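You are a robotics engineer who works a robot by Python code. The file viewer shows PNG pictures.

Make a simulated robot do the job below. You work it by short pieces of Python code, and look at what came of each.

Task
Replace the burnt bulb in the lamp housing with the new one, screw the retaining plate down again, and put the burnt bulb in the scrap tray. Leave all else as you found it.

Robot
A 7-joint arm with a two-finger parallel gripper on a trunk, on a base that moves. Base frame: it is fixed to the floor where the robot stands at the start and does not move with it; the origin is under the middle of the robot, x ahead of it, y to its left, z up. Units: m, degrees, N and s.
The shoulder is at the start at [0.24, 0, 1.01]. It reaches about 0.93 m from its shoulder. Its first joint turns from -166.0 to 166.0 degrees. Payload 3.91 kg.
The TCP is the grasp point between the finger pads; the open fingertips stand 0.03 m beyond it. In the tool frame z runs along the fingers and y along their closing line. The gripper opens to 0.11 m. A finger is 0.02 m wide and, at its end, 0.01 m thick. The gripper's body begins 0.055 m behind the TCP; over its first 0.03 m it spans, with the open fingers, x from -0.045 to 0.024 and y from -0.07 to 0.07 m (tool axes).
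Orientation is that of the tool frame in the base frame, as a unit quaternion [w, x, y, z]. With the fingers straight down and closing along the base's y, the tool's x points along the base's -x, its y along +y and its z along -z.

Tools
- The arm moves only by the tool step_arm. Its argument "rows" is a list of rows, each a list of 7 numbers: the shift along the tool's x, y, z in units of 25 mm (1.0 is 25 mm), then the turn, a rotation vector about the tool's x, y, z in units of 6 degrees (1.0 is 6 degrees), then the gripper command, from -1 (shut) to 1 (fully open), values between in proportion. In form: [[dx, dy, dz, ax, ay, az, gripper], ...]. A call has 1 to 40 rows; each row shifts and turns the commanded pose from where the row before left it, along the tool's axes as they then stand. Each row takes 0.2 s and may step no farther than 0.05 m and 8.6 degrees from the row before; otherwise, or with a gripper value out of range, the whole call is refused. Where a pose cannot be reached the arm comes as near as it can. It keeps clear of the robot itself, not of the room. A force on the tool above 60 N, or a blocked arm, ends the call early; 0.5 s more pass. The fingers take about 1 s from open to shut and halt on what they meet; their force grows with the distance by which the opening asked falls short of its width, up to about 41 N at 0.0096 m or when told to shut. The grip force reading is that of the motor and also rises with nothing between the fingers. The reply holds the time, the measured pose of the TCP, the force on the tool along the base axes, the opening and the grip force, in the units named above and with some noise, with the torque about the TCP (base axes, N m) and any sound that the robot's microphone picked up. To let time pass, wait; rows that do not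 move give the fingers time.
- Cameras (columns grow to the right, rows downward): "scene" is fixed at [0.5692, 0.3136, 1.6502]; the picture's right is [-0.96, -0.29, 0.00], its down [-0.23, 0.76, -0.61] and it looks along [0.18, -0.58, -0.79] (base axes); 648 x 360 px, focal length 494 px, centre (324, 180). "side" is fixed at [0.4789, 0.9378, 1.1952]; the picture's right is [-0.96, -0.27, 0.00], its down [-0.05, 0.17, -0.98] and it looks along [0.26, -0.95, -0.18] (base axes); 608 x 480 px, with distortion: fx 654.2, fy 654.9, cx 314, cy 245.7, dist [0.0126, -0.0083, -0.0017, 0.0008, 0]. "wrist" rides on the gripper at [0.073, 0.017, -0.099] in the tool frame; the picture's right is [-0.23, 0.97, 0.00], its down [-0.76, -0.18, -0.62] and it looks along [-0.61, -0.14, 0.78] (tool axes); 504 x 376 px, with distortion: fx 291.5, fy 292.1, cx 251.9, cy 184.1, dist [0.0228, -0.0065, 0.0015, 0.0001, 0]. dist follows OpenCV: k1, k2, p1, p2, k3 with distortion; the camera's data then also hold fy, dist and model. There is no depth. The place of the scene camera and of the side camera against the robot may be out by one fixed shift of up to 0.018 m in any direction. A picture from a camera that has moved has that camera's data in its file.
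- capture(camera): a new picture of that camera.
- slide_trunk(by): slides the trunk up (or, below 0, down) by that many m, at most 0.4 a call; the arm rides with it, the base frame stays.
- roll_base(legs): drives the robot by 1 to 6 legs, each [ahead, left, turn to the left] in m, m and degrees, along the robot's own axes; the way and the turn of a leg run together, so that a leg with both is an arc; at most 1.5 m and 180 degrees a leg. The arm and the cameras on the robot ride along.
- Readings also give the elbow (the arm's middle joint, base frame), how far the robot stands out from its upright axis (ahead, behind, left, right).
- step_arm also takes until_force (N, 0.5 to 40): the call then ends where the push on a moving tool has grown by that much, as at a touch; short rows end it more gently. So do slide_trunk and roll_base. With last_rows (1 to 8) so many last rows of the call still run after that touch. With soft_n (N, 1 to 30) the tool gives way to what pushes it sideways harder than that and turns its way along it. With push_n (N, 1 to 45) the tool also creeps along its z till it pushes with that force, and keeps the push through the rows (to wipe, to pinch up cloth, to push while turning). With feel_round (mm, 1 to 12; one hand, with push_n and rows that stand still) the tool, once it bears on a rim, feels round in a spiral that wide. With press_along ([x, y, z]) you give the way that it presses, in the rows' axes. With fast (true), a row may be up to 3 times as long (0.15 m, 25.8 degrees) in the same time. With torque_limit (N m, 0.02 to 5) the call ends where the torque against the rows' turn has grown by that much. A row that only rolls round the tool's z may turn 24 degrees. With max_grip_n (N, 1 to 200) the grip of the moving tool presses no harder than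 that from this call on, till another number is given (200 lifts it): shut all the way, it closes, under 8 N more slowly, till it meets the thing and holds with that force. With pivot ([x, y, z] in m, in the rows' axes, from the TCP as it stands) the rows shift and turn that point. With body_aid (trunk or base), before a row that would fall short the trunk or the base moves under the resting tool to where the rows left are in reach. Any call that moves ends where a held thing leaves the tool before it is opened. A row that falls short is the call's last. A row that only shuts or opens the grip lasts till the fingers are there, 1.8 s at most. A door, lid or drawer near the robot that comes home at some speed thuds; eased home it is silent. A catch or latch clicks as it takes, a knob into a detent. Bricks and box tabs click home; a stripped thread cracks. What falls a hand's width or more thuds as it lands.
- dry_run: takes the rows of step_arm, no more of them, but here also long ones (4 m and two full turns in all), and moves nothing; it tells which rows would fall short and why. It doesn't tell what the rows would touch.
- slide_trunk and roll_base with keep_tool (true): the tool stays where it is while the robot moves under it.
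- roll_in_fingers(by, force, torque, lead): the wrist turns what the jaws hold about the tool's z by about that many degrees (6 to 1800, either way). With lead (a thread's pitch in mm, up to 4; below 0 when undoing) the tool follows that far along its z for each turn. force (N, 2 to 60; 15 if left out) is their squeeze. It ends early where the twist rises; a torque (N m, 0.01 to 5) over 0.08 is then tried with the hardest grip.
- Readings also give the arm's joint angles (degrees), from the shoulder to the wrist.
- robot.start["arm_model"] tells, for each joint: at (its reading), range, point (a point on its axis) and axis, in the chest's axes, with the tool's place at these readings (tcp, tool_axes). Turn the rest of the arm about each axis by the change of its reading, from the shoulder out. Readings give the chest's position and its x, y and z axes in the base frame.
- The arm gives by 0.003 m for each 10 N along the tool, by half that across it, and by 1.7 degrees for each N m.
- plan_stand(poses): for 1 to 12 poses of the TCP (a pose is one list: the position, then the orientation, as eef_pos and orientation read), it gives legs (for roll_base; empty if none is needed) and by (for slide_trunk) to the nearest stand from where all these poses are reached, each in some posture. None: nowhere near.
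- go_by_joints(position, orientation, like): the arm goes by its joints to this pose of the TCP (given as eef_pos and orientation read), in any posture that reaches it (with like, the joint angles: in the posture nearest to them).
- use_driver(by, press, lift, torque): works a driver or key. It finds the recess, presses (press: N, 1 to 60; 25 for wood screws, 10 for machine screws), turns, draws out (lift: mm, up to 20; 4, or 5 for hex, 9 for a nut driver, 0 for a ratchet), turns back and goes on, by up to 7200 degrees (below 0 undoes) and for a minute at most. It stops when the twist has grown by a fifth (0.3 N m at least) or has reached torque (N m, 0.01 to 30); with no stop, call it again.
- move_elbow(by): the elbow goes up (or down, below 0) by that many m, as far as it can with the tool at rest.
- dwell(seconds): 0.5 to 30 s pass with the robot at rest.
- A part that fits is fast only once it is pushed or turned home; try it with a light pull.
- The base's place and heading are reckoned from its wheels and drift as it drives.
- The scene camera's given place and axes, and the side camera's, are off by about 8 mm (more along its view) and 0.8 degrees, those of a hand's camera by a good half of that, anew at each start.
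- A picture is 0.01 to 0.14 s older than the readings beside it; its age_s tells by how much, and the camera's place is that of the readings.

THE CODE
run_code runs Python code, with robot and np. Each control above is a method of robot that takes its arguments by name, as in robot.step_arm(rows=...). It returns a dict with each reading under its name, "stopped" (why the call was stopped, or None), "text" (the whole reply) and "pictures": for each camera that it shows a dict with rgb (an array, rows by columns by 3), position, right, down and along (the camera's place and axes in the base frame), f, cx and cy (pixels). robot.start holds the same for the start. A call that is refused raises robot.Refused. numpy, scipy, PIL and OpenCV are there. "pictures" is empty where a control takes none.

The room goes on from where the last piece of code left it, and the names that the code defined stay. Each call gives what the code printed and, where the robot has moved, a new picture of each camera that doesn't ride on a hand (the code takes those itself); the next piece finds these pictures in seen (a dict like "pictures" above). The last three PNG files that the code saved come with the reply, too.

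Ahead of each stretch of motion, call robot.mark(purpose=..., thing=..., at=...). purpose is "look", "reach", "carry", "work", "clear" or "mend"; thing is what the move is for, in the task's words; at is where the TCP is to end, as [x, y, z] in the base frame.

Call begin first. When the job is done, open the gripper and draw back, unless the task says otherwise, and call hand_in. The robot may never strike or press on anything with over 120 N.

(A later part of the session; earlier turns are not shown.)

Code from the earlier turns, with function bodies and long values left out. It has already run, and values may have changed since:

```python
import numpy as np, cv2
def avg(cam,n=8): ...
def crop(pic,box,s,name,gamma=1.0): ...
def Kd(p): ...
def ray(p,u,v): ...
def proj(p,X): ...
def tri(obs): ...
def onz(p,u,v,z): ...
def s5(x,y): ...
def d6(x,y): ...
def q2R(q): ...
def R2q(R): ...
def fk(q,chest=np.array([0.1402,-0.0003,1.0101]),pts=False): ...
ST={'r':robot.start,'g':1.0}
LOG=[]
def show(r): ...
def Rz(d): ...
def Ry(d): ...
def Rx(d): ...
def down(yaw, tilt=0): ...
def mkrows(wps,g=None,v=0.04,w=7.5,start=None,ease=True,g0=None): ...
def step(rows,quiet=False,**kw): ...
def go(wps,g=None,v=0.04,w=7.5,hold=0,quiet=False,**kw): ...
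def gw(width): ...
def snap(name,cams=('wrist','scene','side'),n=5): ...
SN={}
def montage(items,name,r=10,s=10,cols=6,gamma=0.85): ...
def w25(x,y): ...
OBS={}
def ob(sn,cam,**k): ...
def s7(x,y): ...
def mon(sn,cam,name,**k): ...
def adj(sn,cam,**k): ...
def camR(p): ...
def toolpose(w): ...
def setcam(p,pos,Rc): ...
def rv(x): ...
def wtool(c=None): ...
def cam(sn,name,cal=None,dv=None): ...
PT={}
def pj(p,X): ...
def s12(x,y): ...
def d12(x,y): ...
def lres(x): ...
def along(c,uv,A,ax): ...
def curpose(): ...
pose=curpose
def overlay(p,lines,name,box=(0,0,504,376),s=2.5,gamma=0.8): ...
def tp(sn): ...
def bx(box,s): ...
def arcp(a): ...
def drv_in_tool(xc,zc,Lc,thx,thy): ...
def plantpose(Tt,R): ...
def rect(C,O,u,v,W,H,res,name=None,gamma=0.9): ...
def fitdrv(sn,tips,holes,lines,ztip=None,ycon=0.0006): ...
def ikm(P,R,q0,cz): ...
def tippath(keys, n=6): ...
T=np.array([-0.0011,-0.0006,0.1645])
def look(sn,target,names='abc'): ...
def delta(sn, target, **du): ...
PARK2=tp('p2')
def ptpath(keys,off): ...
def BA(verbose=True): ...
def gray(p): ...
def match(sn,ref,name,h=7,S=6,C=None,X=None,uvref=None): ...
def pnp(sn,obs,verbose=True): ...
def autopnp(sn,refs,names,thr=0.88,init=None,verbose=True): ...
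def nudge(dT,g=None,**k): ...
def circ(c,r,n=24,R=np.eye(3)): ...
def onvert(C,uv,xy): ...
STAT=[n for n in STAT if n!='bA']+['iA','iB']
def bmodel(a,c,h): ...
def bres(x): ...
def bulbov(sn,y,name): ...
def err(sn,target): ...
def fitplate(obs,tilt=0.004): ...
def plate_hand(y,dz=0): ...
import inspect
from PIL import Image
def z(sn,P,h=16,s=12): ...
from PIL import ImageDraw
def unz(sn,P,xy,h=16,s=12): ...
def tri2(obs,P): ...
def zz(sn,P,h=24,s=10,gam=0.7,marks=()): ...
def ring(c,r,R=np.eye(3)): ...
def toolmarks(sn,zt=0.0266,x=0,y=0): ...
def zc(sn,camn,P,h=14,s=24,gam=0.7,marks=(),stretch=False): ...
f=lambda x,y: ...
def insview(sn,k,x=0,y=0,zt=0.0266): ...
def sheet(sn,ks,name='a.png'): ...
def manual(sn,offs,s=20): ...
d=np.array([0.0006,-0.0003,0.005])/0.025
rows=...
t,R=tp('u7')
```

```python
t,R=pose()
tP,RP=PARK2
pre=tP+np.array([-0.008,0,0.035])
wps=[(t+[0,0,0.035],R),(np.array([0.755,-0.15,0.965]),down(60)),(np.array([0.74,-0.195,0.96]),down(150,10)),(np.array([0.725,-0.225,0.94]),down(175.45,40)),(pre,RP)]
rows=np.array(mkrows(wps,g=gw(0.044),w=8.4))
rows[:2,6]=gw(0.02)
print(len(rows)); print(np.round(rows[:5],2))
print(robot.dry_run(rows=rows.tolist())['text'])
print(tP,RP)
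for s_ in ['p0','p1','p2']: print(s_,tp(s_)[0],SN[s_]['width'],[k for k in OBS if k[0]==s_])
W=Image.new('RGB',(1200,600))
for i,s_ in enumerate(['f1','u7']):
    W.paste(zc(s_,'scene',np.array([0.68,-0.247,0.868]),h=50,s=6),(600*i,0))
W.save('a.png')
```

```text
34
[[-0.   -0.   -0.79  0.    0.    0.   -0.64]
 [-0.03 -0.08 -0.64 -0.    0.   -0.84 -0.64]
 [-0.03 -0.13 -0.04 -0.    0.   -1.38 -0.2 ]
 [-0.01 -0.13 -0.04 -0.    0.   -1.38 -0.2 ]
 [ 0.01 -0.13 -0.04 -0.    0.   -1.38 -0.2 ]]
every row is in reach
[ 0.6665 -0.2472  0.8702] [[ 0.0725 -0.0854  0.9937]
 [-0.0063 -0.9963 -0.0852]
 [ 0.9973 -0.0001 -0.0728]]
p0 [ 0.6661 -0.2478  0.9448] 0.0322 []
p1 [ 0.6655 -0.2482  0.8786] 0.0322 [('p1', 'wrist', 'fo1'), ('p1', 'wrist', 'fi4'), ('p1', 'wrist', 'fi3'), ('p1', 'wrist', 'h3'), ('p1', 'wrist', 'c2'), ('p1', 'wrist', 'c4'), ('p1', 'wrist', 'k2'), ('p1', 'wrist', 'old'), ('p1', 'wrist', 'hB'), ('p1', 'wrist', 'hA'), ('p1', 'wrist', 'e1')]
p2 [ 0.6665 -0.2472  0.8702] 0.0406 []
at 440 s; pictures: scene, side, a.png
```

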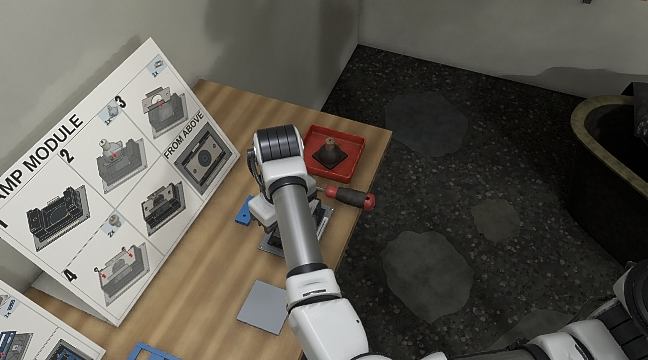

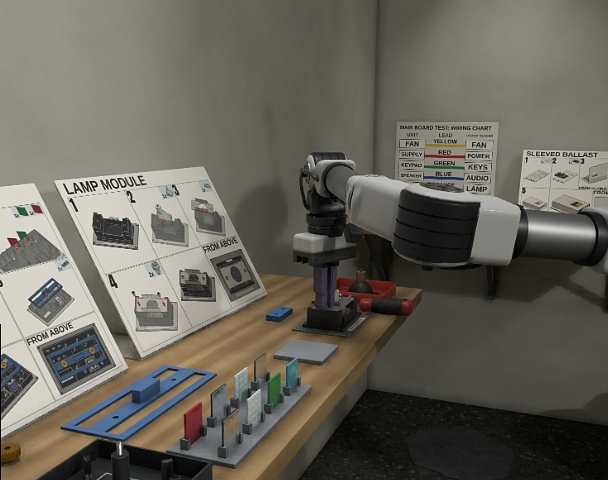

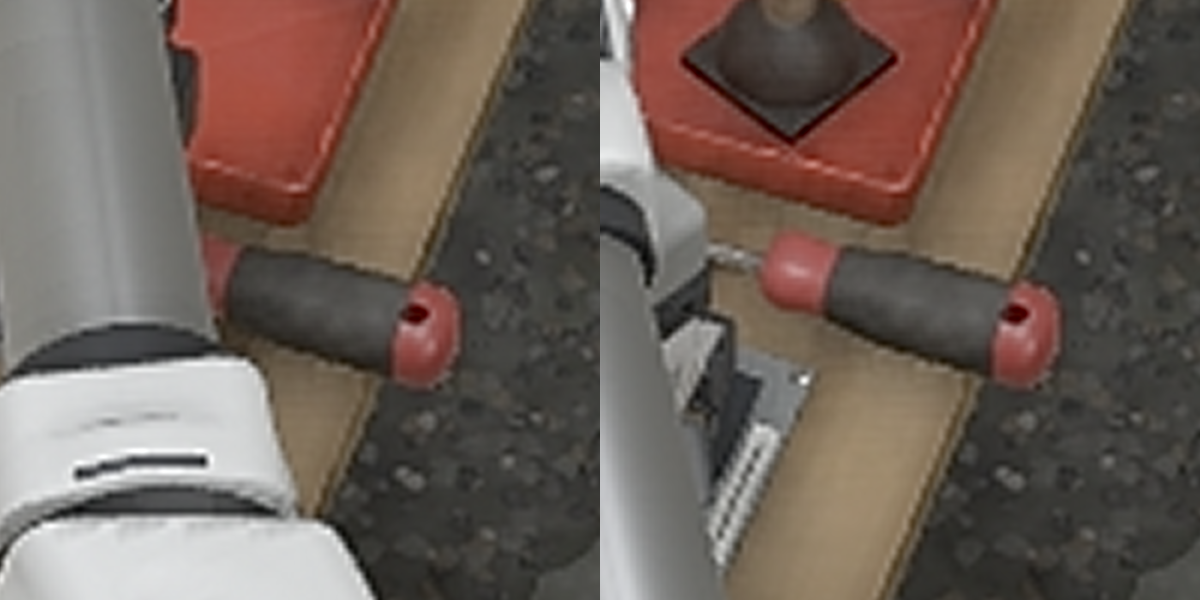

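```python
robot.mark(purpose="clear",thing="second plate screw",at=list(np.round(t+[0,0,0.035],4)))
step([[0,0,0.0012/0.025,0,0,0,gw(0.018)]],quiet=True)
t,R=pose()
wps=[(t+[0,0,0.035],R),(np.array([0.755,-0.15,0.965]),down(60)),(np.array([0.74,-0.195,0.96]),down(150,10)),(np.array([0.725,-0.225,0.94]),down(175.45,40)),(pre,RP)]
rows=np.array(mkrows(wps,g=gw(0.044),w=8.4)); rows[:2,6]=gw(0.018)
robot.mark(purpose="reach",thing="screwdriver",at=list(np.round(pre,4)))
step(rows.tolist(),max_grip_n=200)
snap('d1')
r=autopnp('d1',['p1'],STAT+['c2','c4','fo1','fi3','fi4','old'])
t,R=tp('d1'); print(t,err('d1',(tP,RP)))
crop(SN['d1']['wrist'],(0,0,504,376),2.5,'a.png',0.7)
crop(SN['p2']['wrist'],(0,0,504,376),2.5,'b.png',0.7)
```

```text
{'stopped': None, 'time_s': 447.6, 'eef_pos': [0.6604, -0.2476, 0.9046], 'orientation': [0.03, 0.731, -0.028, 0.681], 'ft_force': [-0.1, -0.7, -0.5], 'wrist_torque': [-0.01, 0.0, 0.0], 'width': 0.0437, 'gripper_force': 0.1, 'joint angles': [-3.7, 113.0, 129.6, 134.7, 164.3, 109.4, -139.9], 'elbow': [0.5833, -0.0031, 1.1726]}
["joints allow a turn about the tool's z of: [320.0, -30.0]"]
dv [-0.0007  0.0003  0.0011 -0.0017 -0.0019  0.0017] sd [0.0006 0.0006 0.0006] {'c2': [0.2, -0.1], 'c4': [0.1, 0.3], 'k2': [-0.3, -0.1], 'e1': [-0.1, -0.2]}
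[ 0.6599 -0.2463  0.9035] (array([-0.0328,  0.0001,  0.0091]), array([-0.2008,  0.0154,  0.4974]))
at 448 s; pictures: scene, side, a.png, b.png
```

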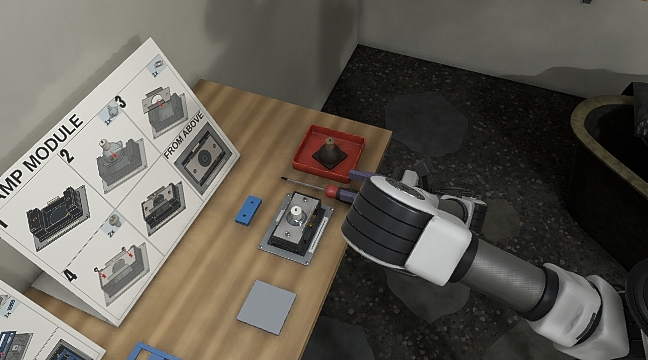

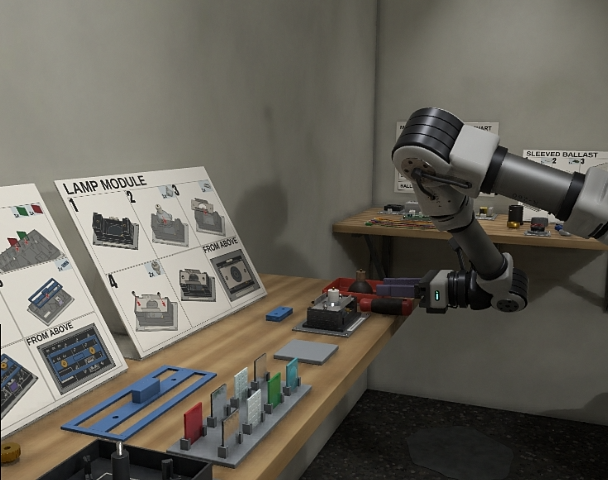

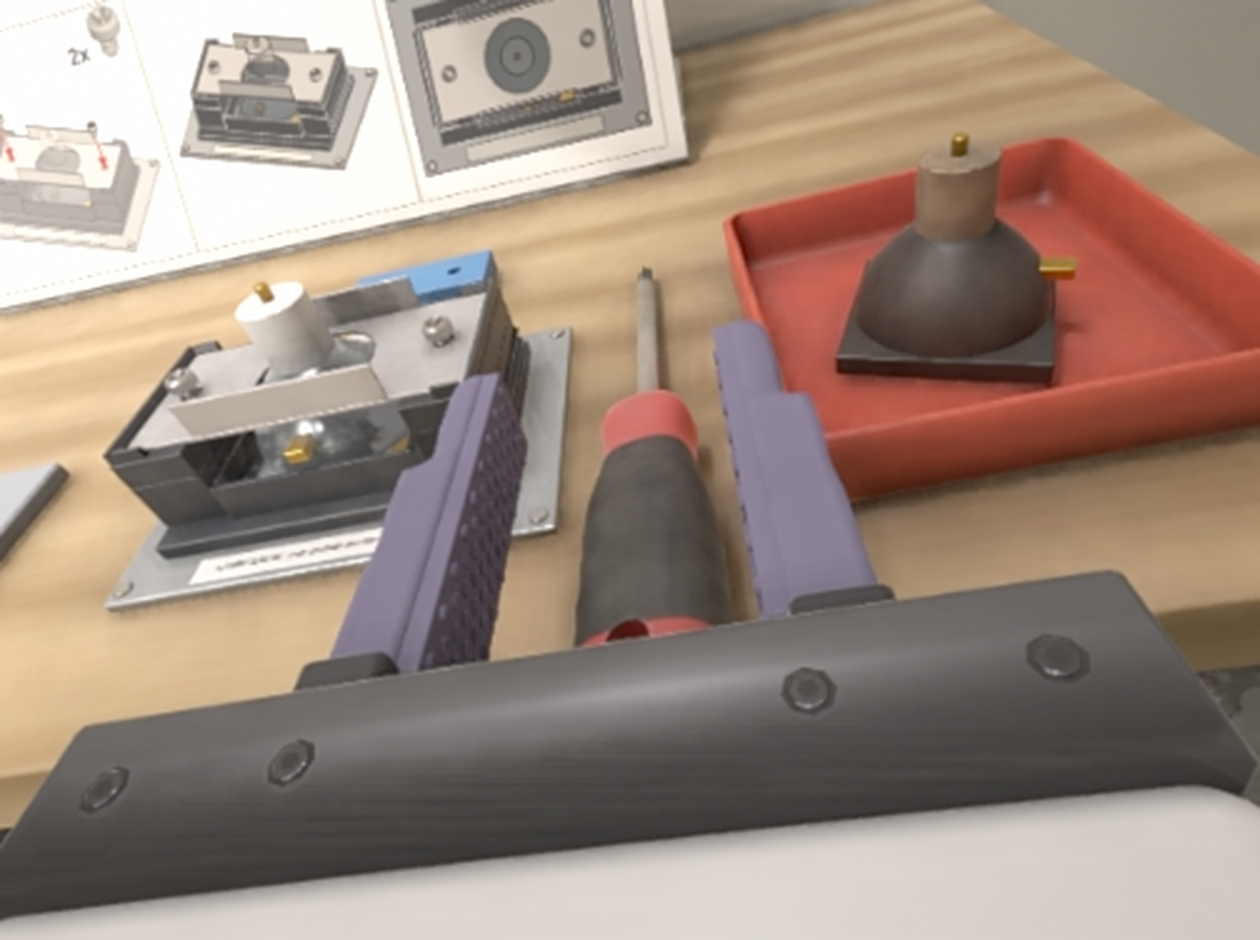

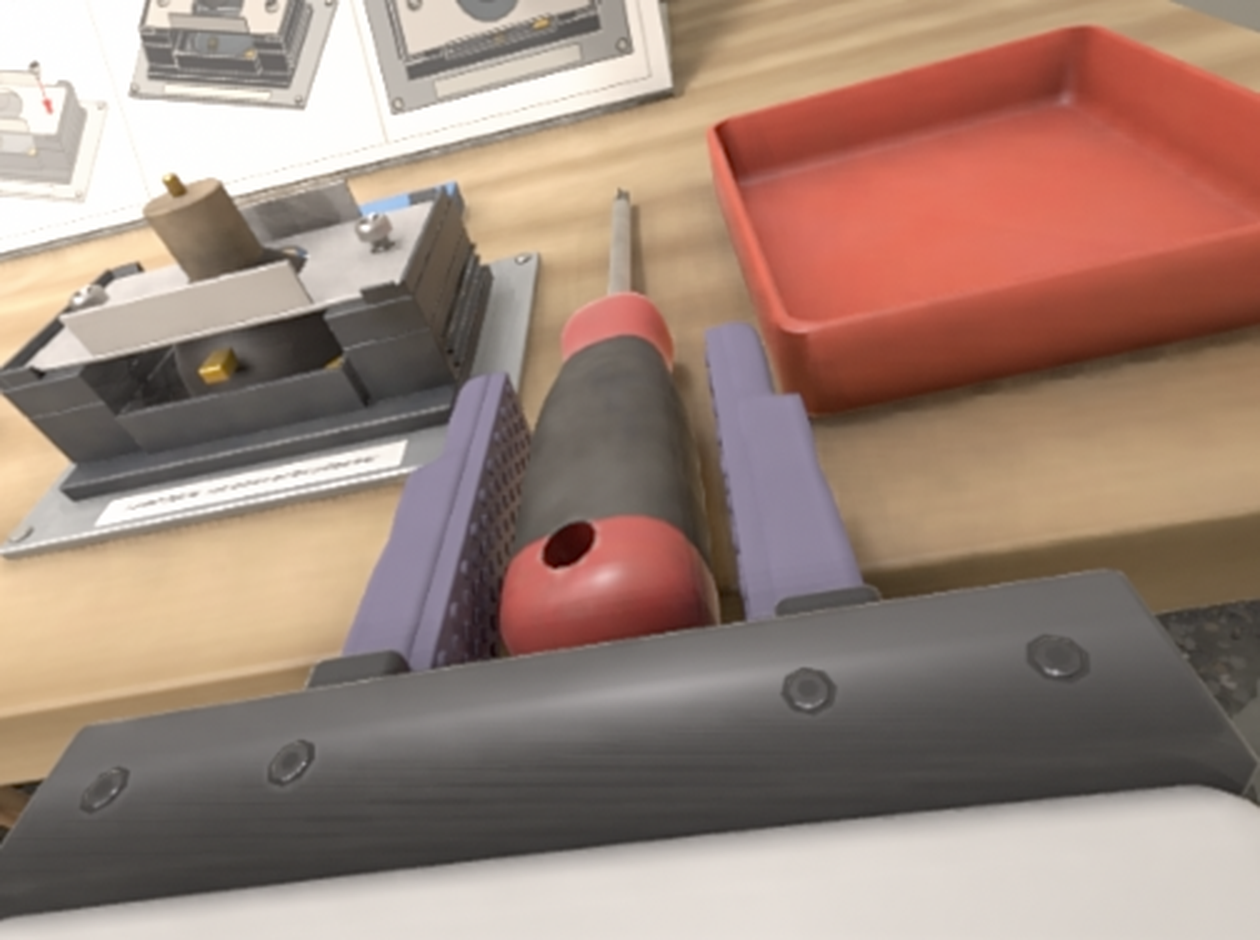

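```python
NM=STAT+['c2','c4','fo1','fi3','fi4']
r=autopnp('p2',['p1'],NM)
tP2,RP2=tp('p2'); print(tP2,tp('p1')[0])
print(err('d1',(tP2,RP2)))
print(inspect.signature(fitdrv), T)
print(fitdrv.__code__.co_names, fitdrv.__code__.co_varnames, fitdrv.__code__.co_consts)
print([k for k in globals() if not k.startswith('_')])
```

```text
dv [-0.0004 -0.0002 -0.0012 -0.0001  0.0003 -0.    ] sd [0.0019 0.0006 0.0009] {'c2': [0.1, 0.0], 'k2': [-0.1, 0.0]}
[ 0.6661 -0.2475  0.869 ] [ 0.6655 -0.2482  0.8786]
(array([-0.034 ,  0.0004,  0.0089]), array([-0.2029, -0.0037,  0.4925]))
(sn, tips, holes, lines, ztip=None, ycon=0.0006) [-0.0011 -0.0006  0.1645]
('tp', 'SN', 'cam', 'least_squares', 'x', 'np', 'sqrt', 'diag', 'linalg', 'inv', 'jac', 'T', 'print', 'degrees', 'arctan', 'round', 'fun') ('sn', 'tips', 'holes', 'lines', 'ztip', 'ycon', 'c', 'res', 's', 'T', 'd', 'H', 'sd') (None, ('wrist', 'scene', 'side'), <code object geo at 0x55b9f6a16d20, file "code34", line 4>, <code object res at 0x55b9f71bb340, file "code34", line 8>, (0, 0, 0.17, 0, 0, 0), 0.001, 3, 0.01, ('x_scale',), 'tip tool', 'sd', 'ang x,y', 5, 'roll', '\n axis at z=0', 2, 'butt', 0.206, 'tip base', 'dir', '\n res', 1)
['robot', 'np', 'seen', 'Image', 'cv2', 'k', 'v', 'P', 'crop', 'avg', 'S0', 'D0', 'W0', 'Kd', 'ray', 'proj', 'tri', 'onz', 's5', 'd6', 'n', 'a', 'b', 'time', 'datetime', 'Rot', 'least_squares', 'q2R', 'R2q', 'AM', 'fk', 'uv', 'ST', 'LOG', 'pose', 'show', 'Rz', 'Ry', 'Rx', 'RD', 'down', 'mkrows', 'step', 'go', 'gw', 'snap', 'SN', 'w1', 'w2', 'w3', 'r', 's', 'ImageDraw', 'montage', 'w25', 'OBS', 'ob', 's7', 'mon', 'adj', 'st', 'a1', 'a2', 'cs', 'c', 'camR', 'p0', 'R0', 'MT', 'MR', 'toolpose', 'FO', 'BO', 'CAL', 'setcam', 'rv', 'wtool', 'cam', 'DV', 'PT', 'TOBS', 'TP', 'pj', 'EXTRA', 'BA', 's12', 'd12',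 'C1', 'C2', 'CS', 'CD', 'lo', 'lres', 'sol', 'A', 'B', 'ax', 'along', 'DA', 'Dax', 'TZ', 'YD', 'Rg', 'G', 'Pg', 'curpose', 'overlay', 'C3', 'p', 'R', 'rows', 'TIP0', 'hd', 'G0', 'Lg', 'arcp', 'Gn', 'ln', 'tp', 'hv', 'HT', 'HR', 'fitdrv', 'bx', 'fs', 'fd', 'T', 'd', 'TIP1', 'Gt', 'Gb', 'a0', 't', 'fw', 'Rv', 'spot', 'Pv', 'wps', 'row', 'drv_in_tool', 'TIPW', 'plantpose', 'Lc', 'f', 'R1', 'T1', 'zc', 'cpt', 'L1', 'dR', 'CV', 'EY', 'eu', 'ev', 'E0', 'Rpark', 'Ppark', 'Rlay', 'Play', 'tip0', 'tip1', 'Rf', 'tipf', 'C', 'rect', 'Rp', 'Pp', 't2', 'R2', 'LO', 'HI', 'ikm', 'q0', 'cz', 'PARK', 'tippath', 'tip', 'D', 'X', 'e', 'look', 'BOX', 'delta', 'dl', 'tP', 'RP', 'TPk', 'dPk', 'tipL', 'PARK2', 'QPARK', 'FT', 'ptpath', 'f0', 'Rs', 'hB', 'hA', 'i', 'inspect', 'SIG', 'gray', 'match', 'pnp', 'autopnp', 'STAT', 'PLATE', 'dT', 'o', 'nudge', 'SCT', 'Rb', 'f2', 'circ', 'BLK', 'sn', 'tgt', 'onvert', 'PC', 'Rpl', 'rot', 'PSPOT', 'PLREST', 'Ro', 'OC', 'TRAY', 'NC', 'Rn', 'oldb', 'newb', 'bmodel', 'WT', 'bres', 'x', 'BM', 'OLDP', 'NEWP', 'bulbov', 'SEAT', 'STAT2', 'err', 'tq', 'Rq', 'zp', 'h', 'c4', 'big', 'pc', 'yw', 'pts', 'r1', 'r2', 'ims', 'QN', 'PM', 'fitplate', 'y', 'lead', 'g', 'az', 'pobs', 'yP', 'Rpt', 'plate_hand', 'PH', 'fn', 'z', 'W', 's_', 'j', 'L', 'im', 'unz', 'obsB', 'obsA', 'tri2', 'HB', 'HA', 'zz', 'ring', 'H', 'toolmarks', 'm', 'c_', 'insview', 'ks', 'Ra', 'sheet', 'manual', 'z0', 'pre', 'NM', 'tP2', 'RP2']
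at 448 s; pictures: none, as the robot has not moved
```

```python
robot.mark(purpose="reach",thing="screwdriver",at=list(np.round(tP2,4)))
g=gw(0.044)
d=np.array([-0.0348,0.0004,0.0089])/0.025; a=np.array([-0.2,0,0.5])/6
step([list(d*w_)+list(a*w_)+[g] for w_ in (0.25,0.35,0.27,0.13)]+[[0,0,0,0,0,0,g]])
snap('d2')
r=autopnp('d2',['p1'],NM)
print(err('d2',(tP2,RP2)))
W=Image.new('RGB',(1400,1000))
for i,s_ in enumerate(['d2','p2']):
    a_=Image.fromarray((255*(SN[s_]['wrist']['rgb']/255)**0.7).astype('uint8')).crop((180,60,320,260)).resize((700,1000),Image.BICUBIC)
    dr=ImageDraw.Draw(a_); c=cam(s_,'wrist'); t,R=tp(s_)
    pts=[tuple((pj(c,t+R@np.array([0,0,z_]))-[180,60]+0.5)*5) for z_ in (-0.042,0,0.1645)]
    dr.line(pts,fill='lime'); x_,y_=pts[-1]; dr.line((x_-8,y_,x_+8,y_),fill='lime')
    W.paste(a_,(700*i,0))
W.save('a.png')
```

```text
{'stopped': None, 'time_s': 448.6, 'eef_pos': [0.6665, -0.247, 0.8713], 'orientation': [0.028, 0.73, -0.034, 0.682], 'ft_force': [0.3, -0.8, 0.6], 'wrist_torque': [0.01, -0.02, 0.02], 'width': 0.0437, 'gripper_force': 0.0, 'joint angles': [1.9, 112.9, 137.4, 131.8, 163.8, 108.5, -146.0], 'elbow': [0.5806, -0.0349, 1.1649]}
["joints allow a turn about the tool's z of: [320.0, -20.0]"]
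dv [-0.0002  0.0004 -0.0005  0.      0.0002  0.0001] sd [0.0018 0.0006 0.0009] {'c2': [0.1, -0.1], 'k2': [-0.1, 0.1]}
(array([-0.0008,  0.0007,  0.0019]), array([ 0.2662, -0.1462, -0.2404]))
at 449 s; pictures: scene, side, a.png
```

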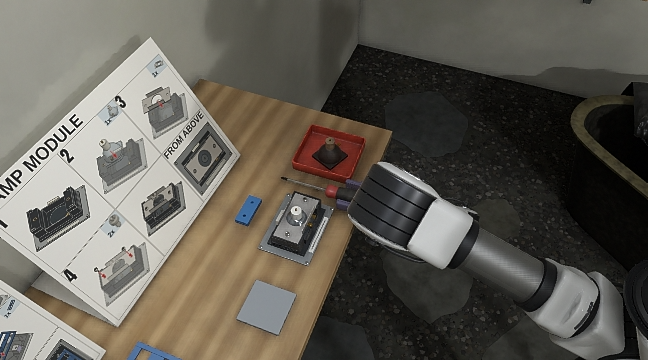

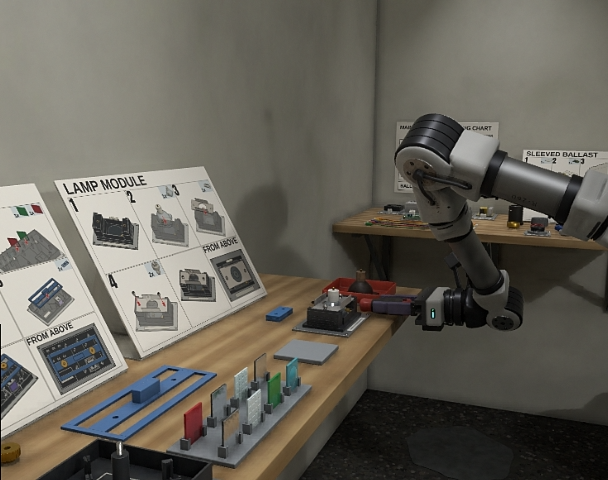

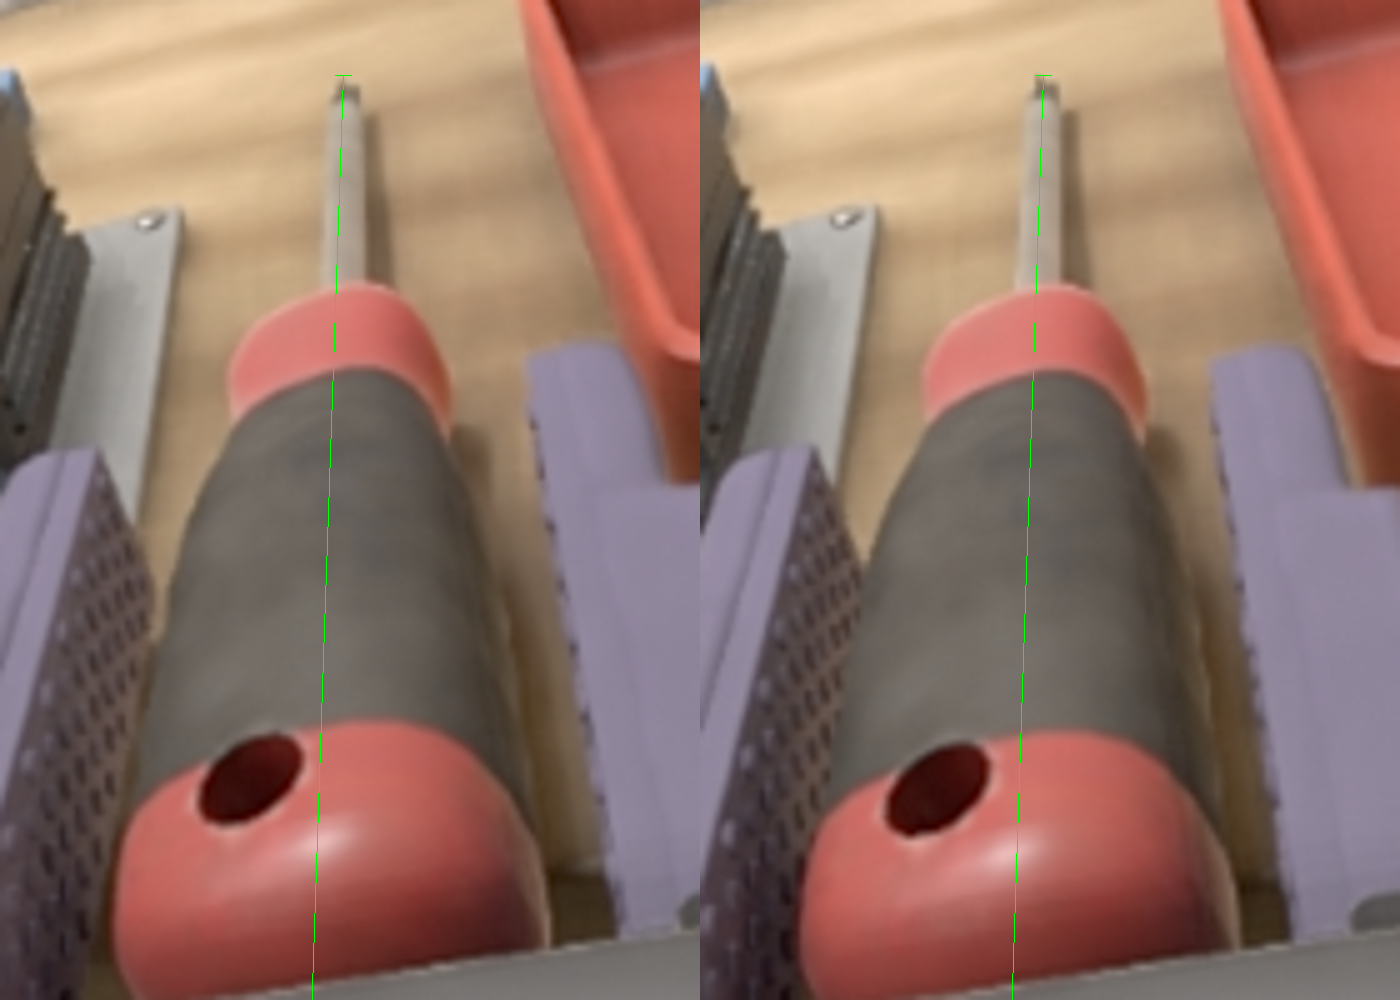

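```python
step([[-0.0014/0.025,0.0006/0.025,0.0018/0.025,0,-0.1/6,0,gw(0.04)],[0,0,0,0,0,0,-1],[0,0,0,0,0,0,-1],[0,0,0,0,0,0,-1]],max_grip_n=200)
snap('d3')
r=autopnp('d3',['p1'],NM)
def drvcmp(L):
    W=Image.new('RGB',(700*len(L),1000))
    for i,s_ in enumerate(L):
        a_=Image.fromarray((255*(SN[s_]['wrist']['rgb']/255)**0.7).astype('uint8')).crop((180,60,320,260)).resize((700,1000),Image.BICUBIC)
        dr=ImageDraw.Draw(a_); c=cam(s_,'wrist'); t,R=tp(s_)
        pts=[tuple((pj(c,t+R@np.array([0,0,z_]))-[180,60]+0.5)*5) for z_ in (-0.042,0,0.1645)]
        dr.line(pts,fill='lime'); x_,y_=pts[-1]; dr.line((x_-8,y_,x_+8,y_),fill='lime')
        W.paste(a_,(700*i,0))
    W.save('a.png')
drvcmp(['d3','p1'])
for s_ in ['s1','s2','s3','s4','s5','s6']: 
    t,R=tp(s_); print(s_,np.round(t,4),np.round(t+R@T,4),round(np.degrees(np.arctan2(-R[1,0],-R[0,0]))%360,1),np.round(R[:,2],3),len([k for k in OBS if k[0]==s_]))
```

```text
{'stopped': None, 'time_s': 449.9, 'eef_pos': [0.6659, -0.2471, 0.8675], 'orientation': [0.029, 0.731, -0.035, 0.681], 'ft_force': [-0.6, -0.3, -0.1], 'wrist_torque': [-0.02, 0.0, -0.02], 'width': 0.0327, 'gripper_force': 41.2, 'joint angles': [2.0, 112.5, 137.5, 131.3, 164.0, 108.4, -145.9], 'elbow': [0.5821, -0.0341, 1.1617]}
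['mean force: [-0.58, 0.23, 0.27]', "joints allow a turn about the tool's z of: [320.0, -20.0]"]
dv [ 0.0002  0.0002  0.0004  0.     -0.0001  0.    ] sd [0.0018 0.0006 0.0009] {'c2': [-0.0, -0.0], 'k2': [-0.0, -0.0]}
s1 [ 0.755  -0.2003  1.067 ] [ 0.7538 -0.1985  0.9025] 165.2 [-0.002  0.005 -1.   ] 17
s2 [ 0.7543 -0.1978  1.0593] [ 0.7546 -0.1964  0.8948] 260.7 [ 0.006  0.014 -1.   ] 0
s3 [ 0.7542 -0.1978  1.0624] [ 0.7545 -0.1967  0.8979] 241.3 [ 0.008  0.011 -1.   ] 0
s4 [ 0.7603 -0.1153  1.0601] [ 0.7592 -0.115   0.8956] 170.2 [-0.    -0.003 -1.   ] 0
s5 [ 0.7616 -0.1116  1.0582] [ 0.7606 -0.1109  0.8937] 269.7 [-0.002  0.011 -1.   ] 0
s6 [ 0.7606 -0.1138  1.0608] [ 0.7604 -0.1123  0.8963] 253.7 [ 0.004  0.015 -1.   ] 0
at 450 s; pictures: scene, side, a.png
```

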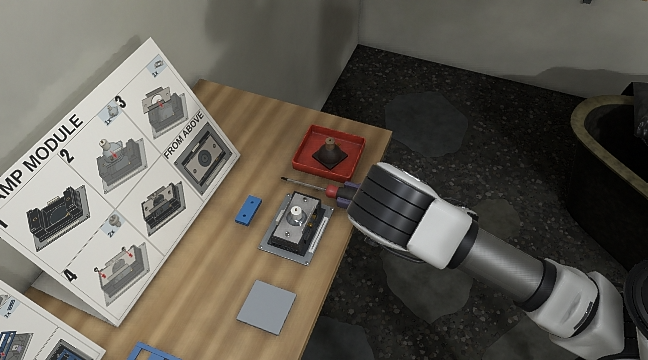

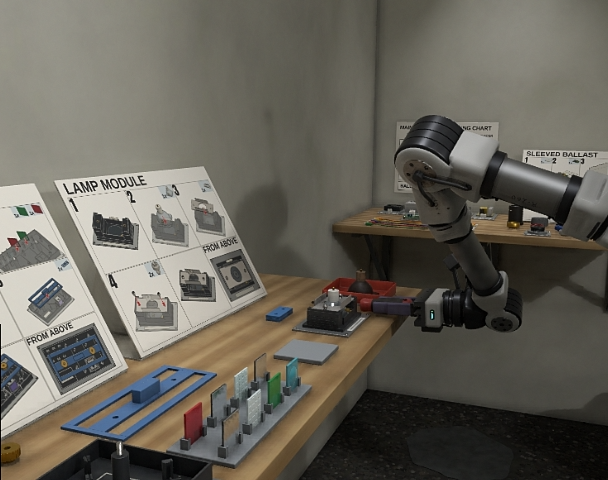

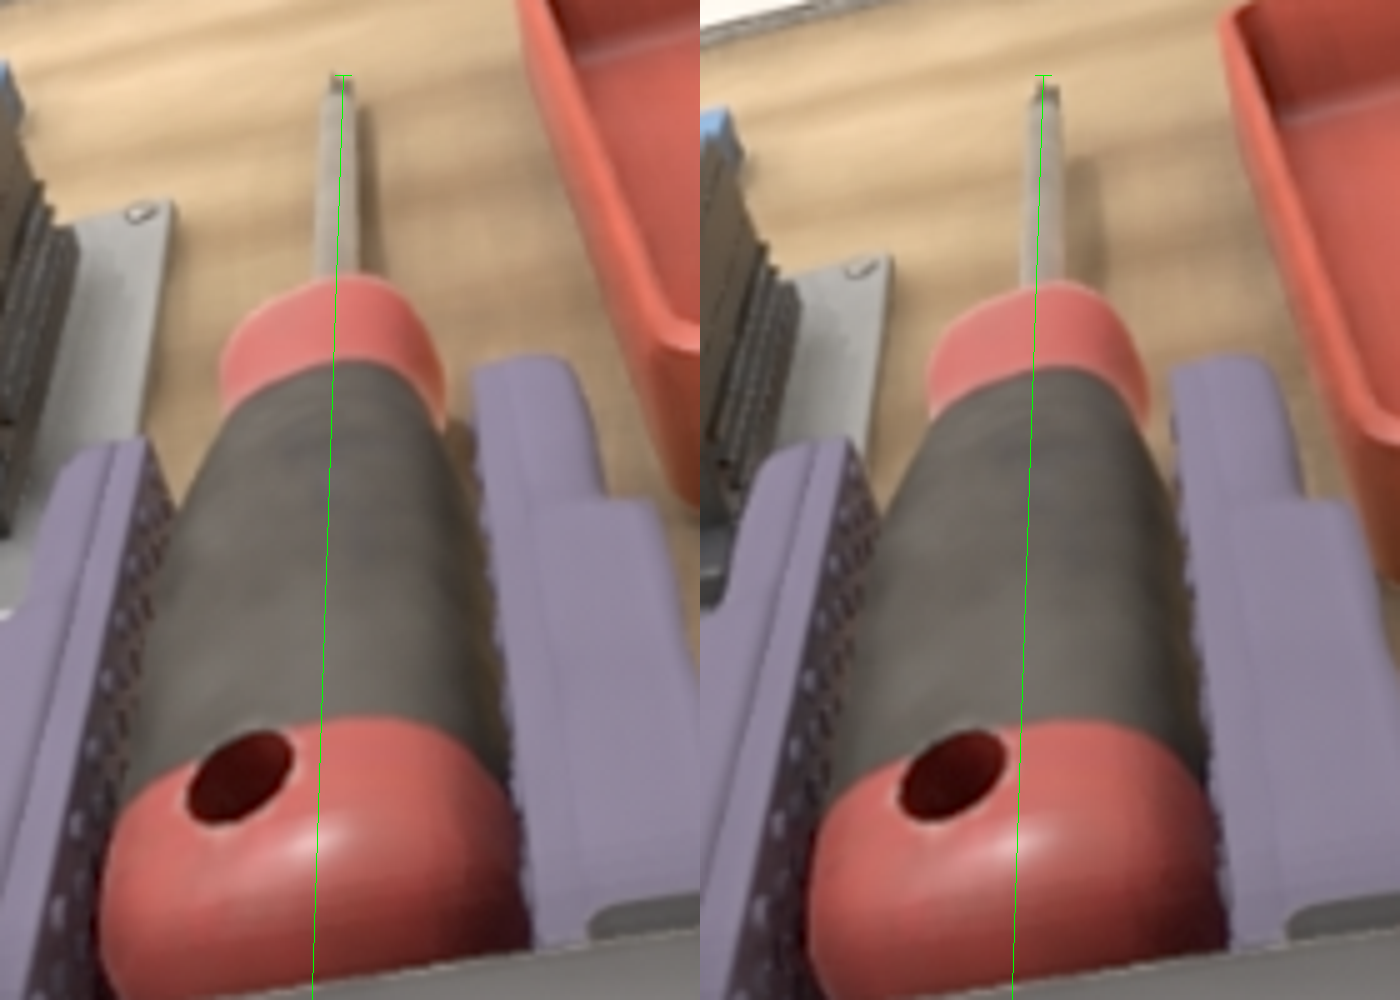

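```python
T=np.array([0.0002,-0.0012,0.1645])
t,R=pose(); tip=t+R@T
SB=np.array([0.7545,-0.198,0.8938])
keys=[(tip+[0,0,0.015],R),(np.array([0.79,-0.255,0.915]),down(172,45)),(np.array([0.758,-0.208,0.912]),down(166,6)),(SB+[0,0,0.0075],down(165))]
wps=tippath(keys)
rows=mkrows(wps,g=-1,v=0.03)
print(len(rows),len(wps),np.round(wps[-1][0],4),robot.dry_run(rows=rows)['text'])
print(np.round([w_[0]+w_[1]@T for w_ in wps],3))
```

```text
14 9 [ 0.754  -0.1991  1.0658] every row is in reach
[[ 0.83  -0.261  0.87 ]
 [ 0.82  -0.26   0.882]
 [ 0.81  -0.258  0.893]
 [ 0.8   -0.257  0.904]
 [ 0.79  -0.255  0.915]
 [ 0.779 -0.239  0.914]
 [ 0.769 -0.224  0.913]
 [ 0.758 -0.208  0.912]
 [ 0.754 -0.198  0.901]]
at 450 s; pictures: scene, side
```

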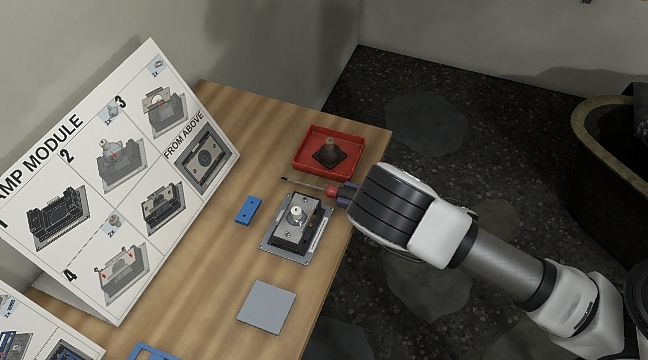

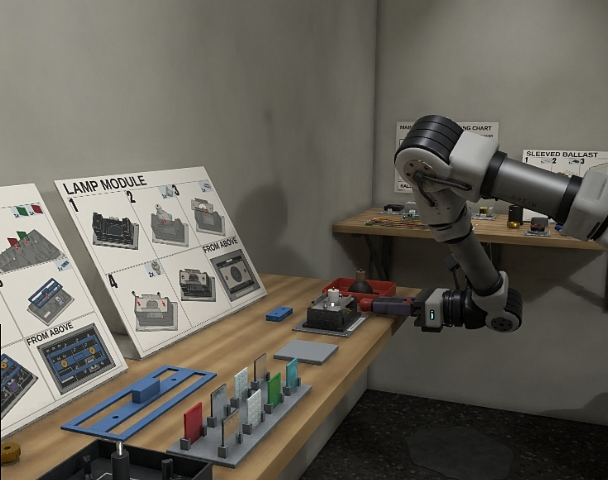

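```python
robot.mark(purpose="carry",thing="screwdriver",at=list(np.round(wps[-1][0],4)))
rows=mkrows(wps,g=-1,v=0.022,w=6)
step(rows)
snap('d4',n=8)
r=autopnp('d4',['s1'],NM)
t,R=tp('d4'); print(t,t+R@T,R[:,2])
crop(SN['d4']['wrist'],(0,0,504,376),2.5,'d.png',0.7)
def tipview(sn,target,name='a.png'):
    t,R=tp(sn); tip=t+R@T
    mk=[('red',tip),('lime',target),('cyan',ring(target-[0,0,0.0005],0.004))]
    W=Image.new('RGB',(600*3,600))
    for i,(cn,h,s) in enumerate([('wrist',20,15),('side',15,20),('scene',15,20)]):
        W.paste(zc(sn,cn,(tip+target)/2,h=h,s=s,marks=mk),(600*i,0))
    W.save(name)
tipview('d4',SB); tipview('s1',PT['sB'],'b.png')
```

```text
{'stopped': None, 'time_s': 453.9, 'eef_pos': [0.7559, -0.1987, 1.0655], 'orientation': [-0.001, 0.992, -0.129, 0.0], 'ft_force': [0.6, -0.2, -0.4], 'wrist_torque': [-0.01, 0.05, -0.01], 'width': 0.0327, 'gripper_force': 41.3, 'joint angles': [-21.1, 106.5, 76.0, 80.4, 75.5, 106.1, -48.5], 'elbow': [0.5715, 0.0904, 1.164]}
["joints allow a turn about the tool's z of: [220.0, -130.0]"]
dv [ 0.0015  0.0005  0.0016 -0.0003 -0.0005  0.0039] sd [0.0006 0.0007 0.0009] {'c1': [0.1, 0.0], 'c3': [0.4, -0.4], 'c4': [-0.1, 0.2], 'k1': [0.3, -0.5], 'h2': [-0.3, 0.4], 'h3': [0.4, 0.2], 'fo1': [-1.0, -0.1]}
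[ 0.7566 -0.1993  1.0665] [ 0.7566 -0.1981  0.902 ] [-0.0027  0.0007 -1.    ]
at 454 s; pictures: scene, side, d.png, a.png, b.png
```

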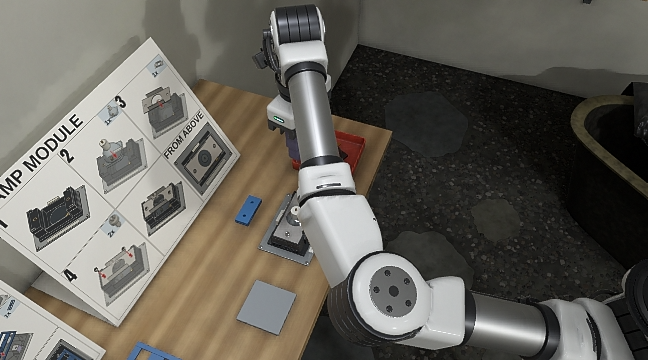

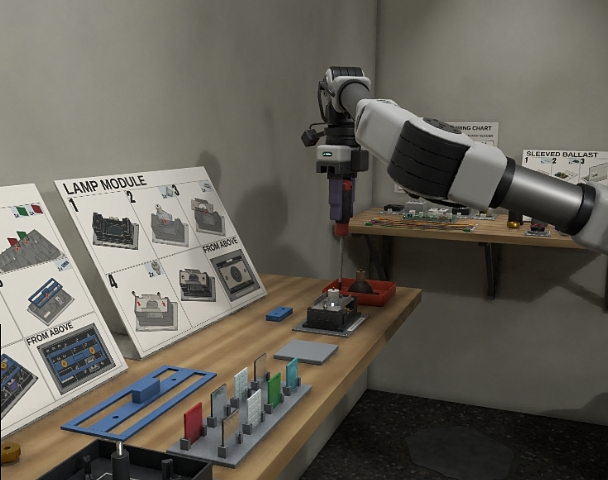

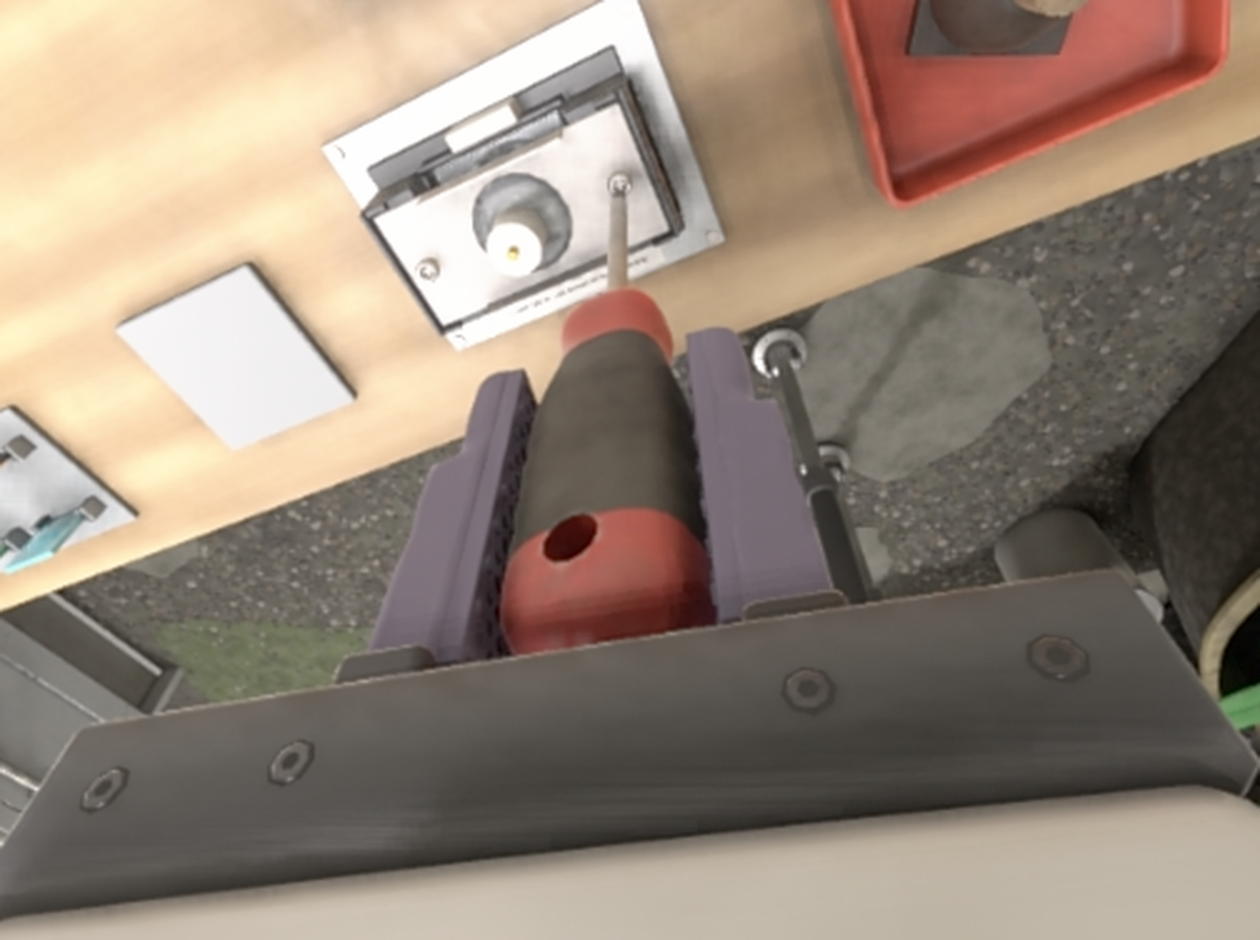

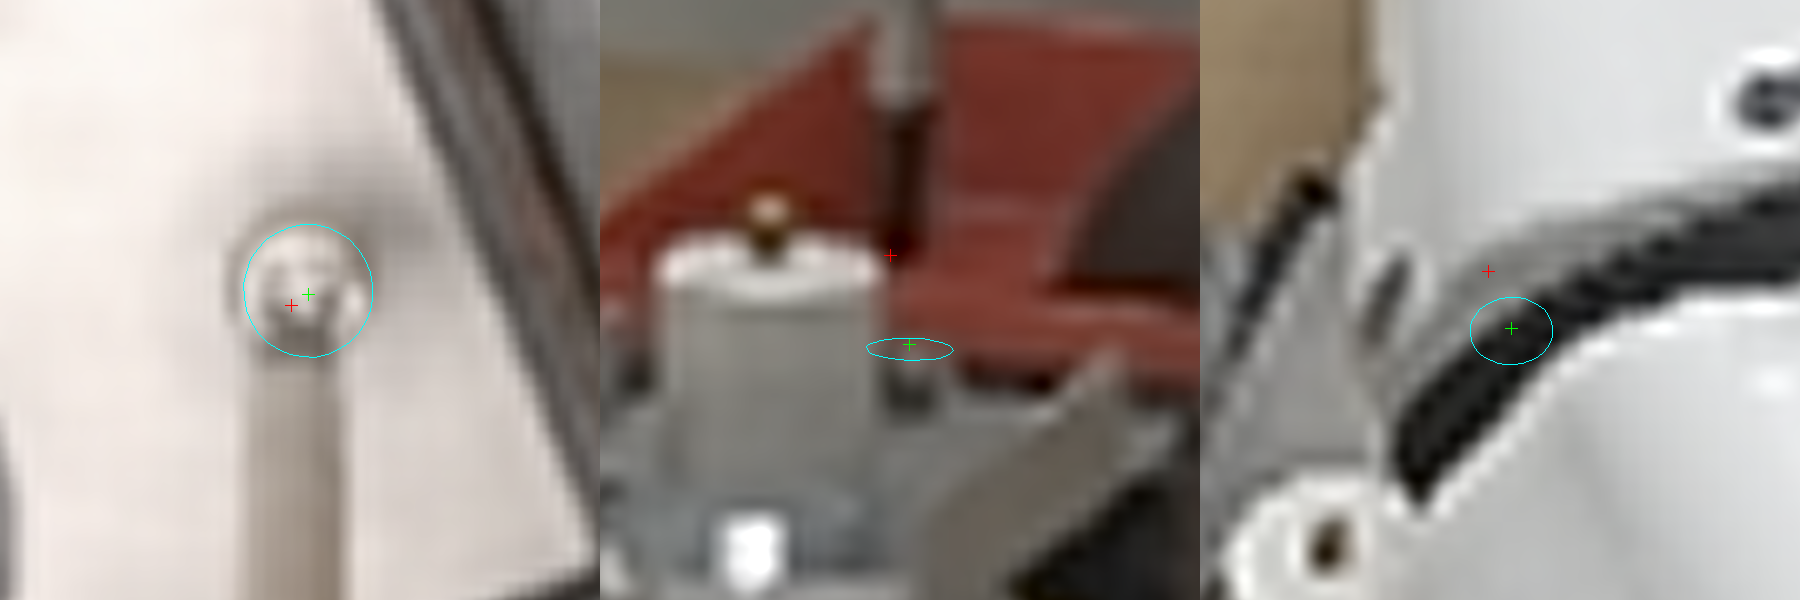

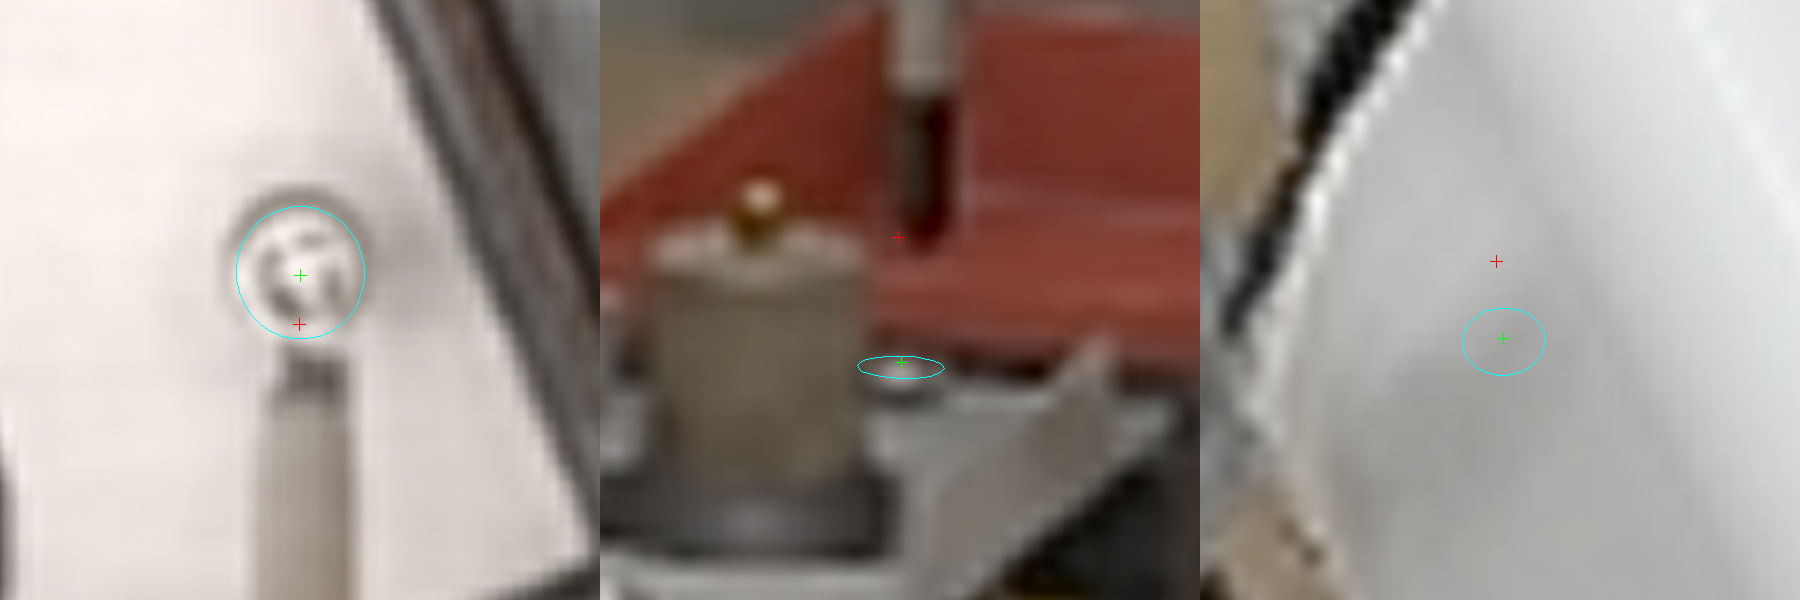

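```python
for l in LOG:
    s_=l if isinstance(l,str) else (l.get('text','') if isinstance(l,dict) else str(l))
    if 'turned' in s_ or 'driver' in s_: print([x for x in s_.split('\n') if any(w_ in x for w_ in ('turned','twist','amiss','stopped','driver','stroke'))])
robot.mark(purpose="work",thing="first plate screw",at=[0.7545,-0.198,1.053])
r=robot.use_driver(by=2200,press=10,lift=4); ST['r']=r; print(r['text'])
snap('d5',n=8)
t,R=tp('d5'); print(t,t+R@T,R[:,2])
tipview('d5',SB)
crop(SN['d5']['wrist'],(0,0,504,376),2.5,'d.png',0.7)
```

```text
time_s: 508.0
eef_pos: [0.7551, -0.1992, 1.0578]
orientation: [-0.003, 0.115, 0.993, 0.004]
ft_force: [0.6, -0.1, -1.9]
wrist_torque: [-0.01, 0.0, -0.03]
width: 0.0326
gripper_force: 40.7
joint angles: [-19.8, 101.3, 70.7, 81.0, 81.2, 111.1, 128.4]
elbow: [0.5807, 0.088, 1.1312]
trunk travel left (down, up): [-0.566, 0.117]
robot x, y, heading: [0.002, -0.0002, 0.1]
stands out: [0.805, 0.34, 0.34, 0.34]
chest position: [0.1406, -0.0004, 1.05]
chest axes: [[1.0, 0.0, 0.0], [0.0, 1.0, 0.0], [0.0, 0.0, 1.0]]
turned: 473.0
[ 0.7545 -0.1983  1.0583] [ 0.7535 -0.1979  0.8938] [-0.0035  0.0096 -0.9999]
at 508 s; pictures: scene, side, a.png, d.png
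```

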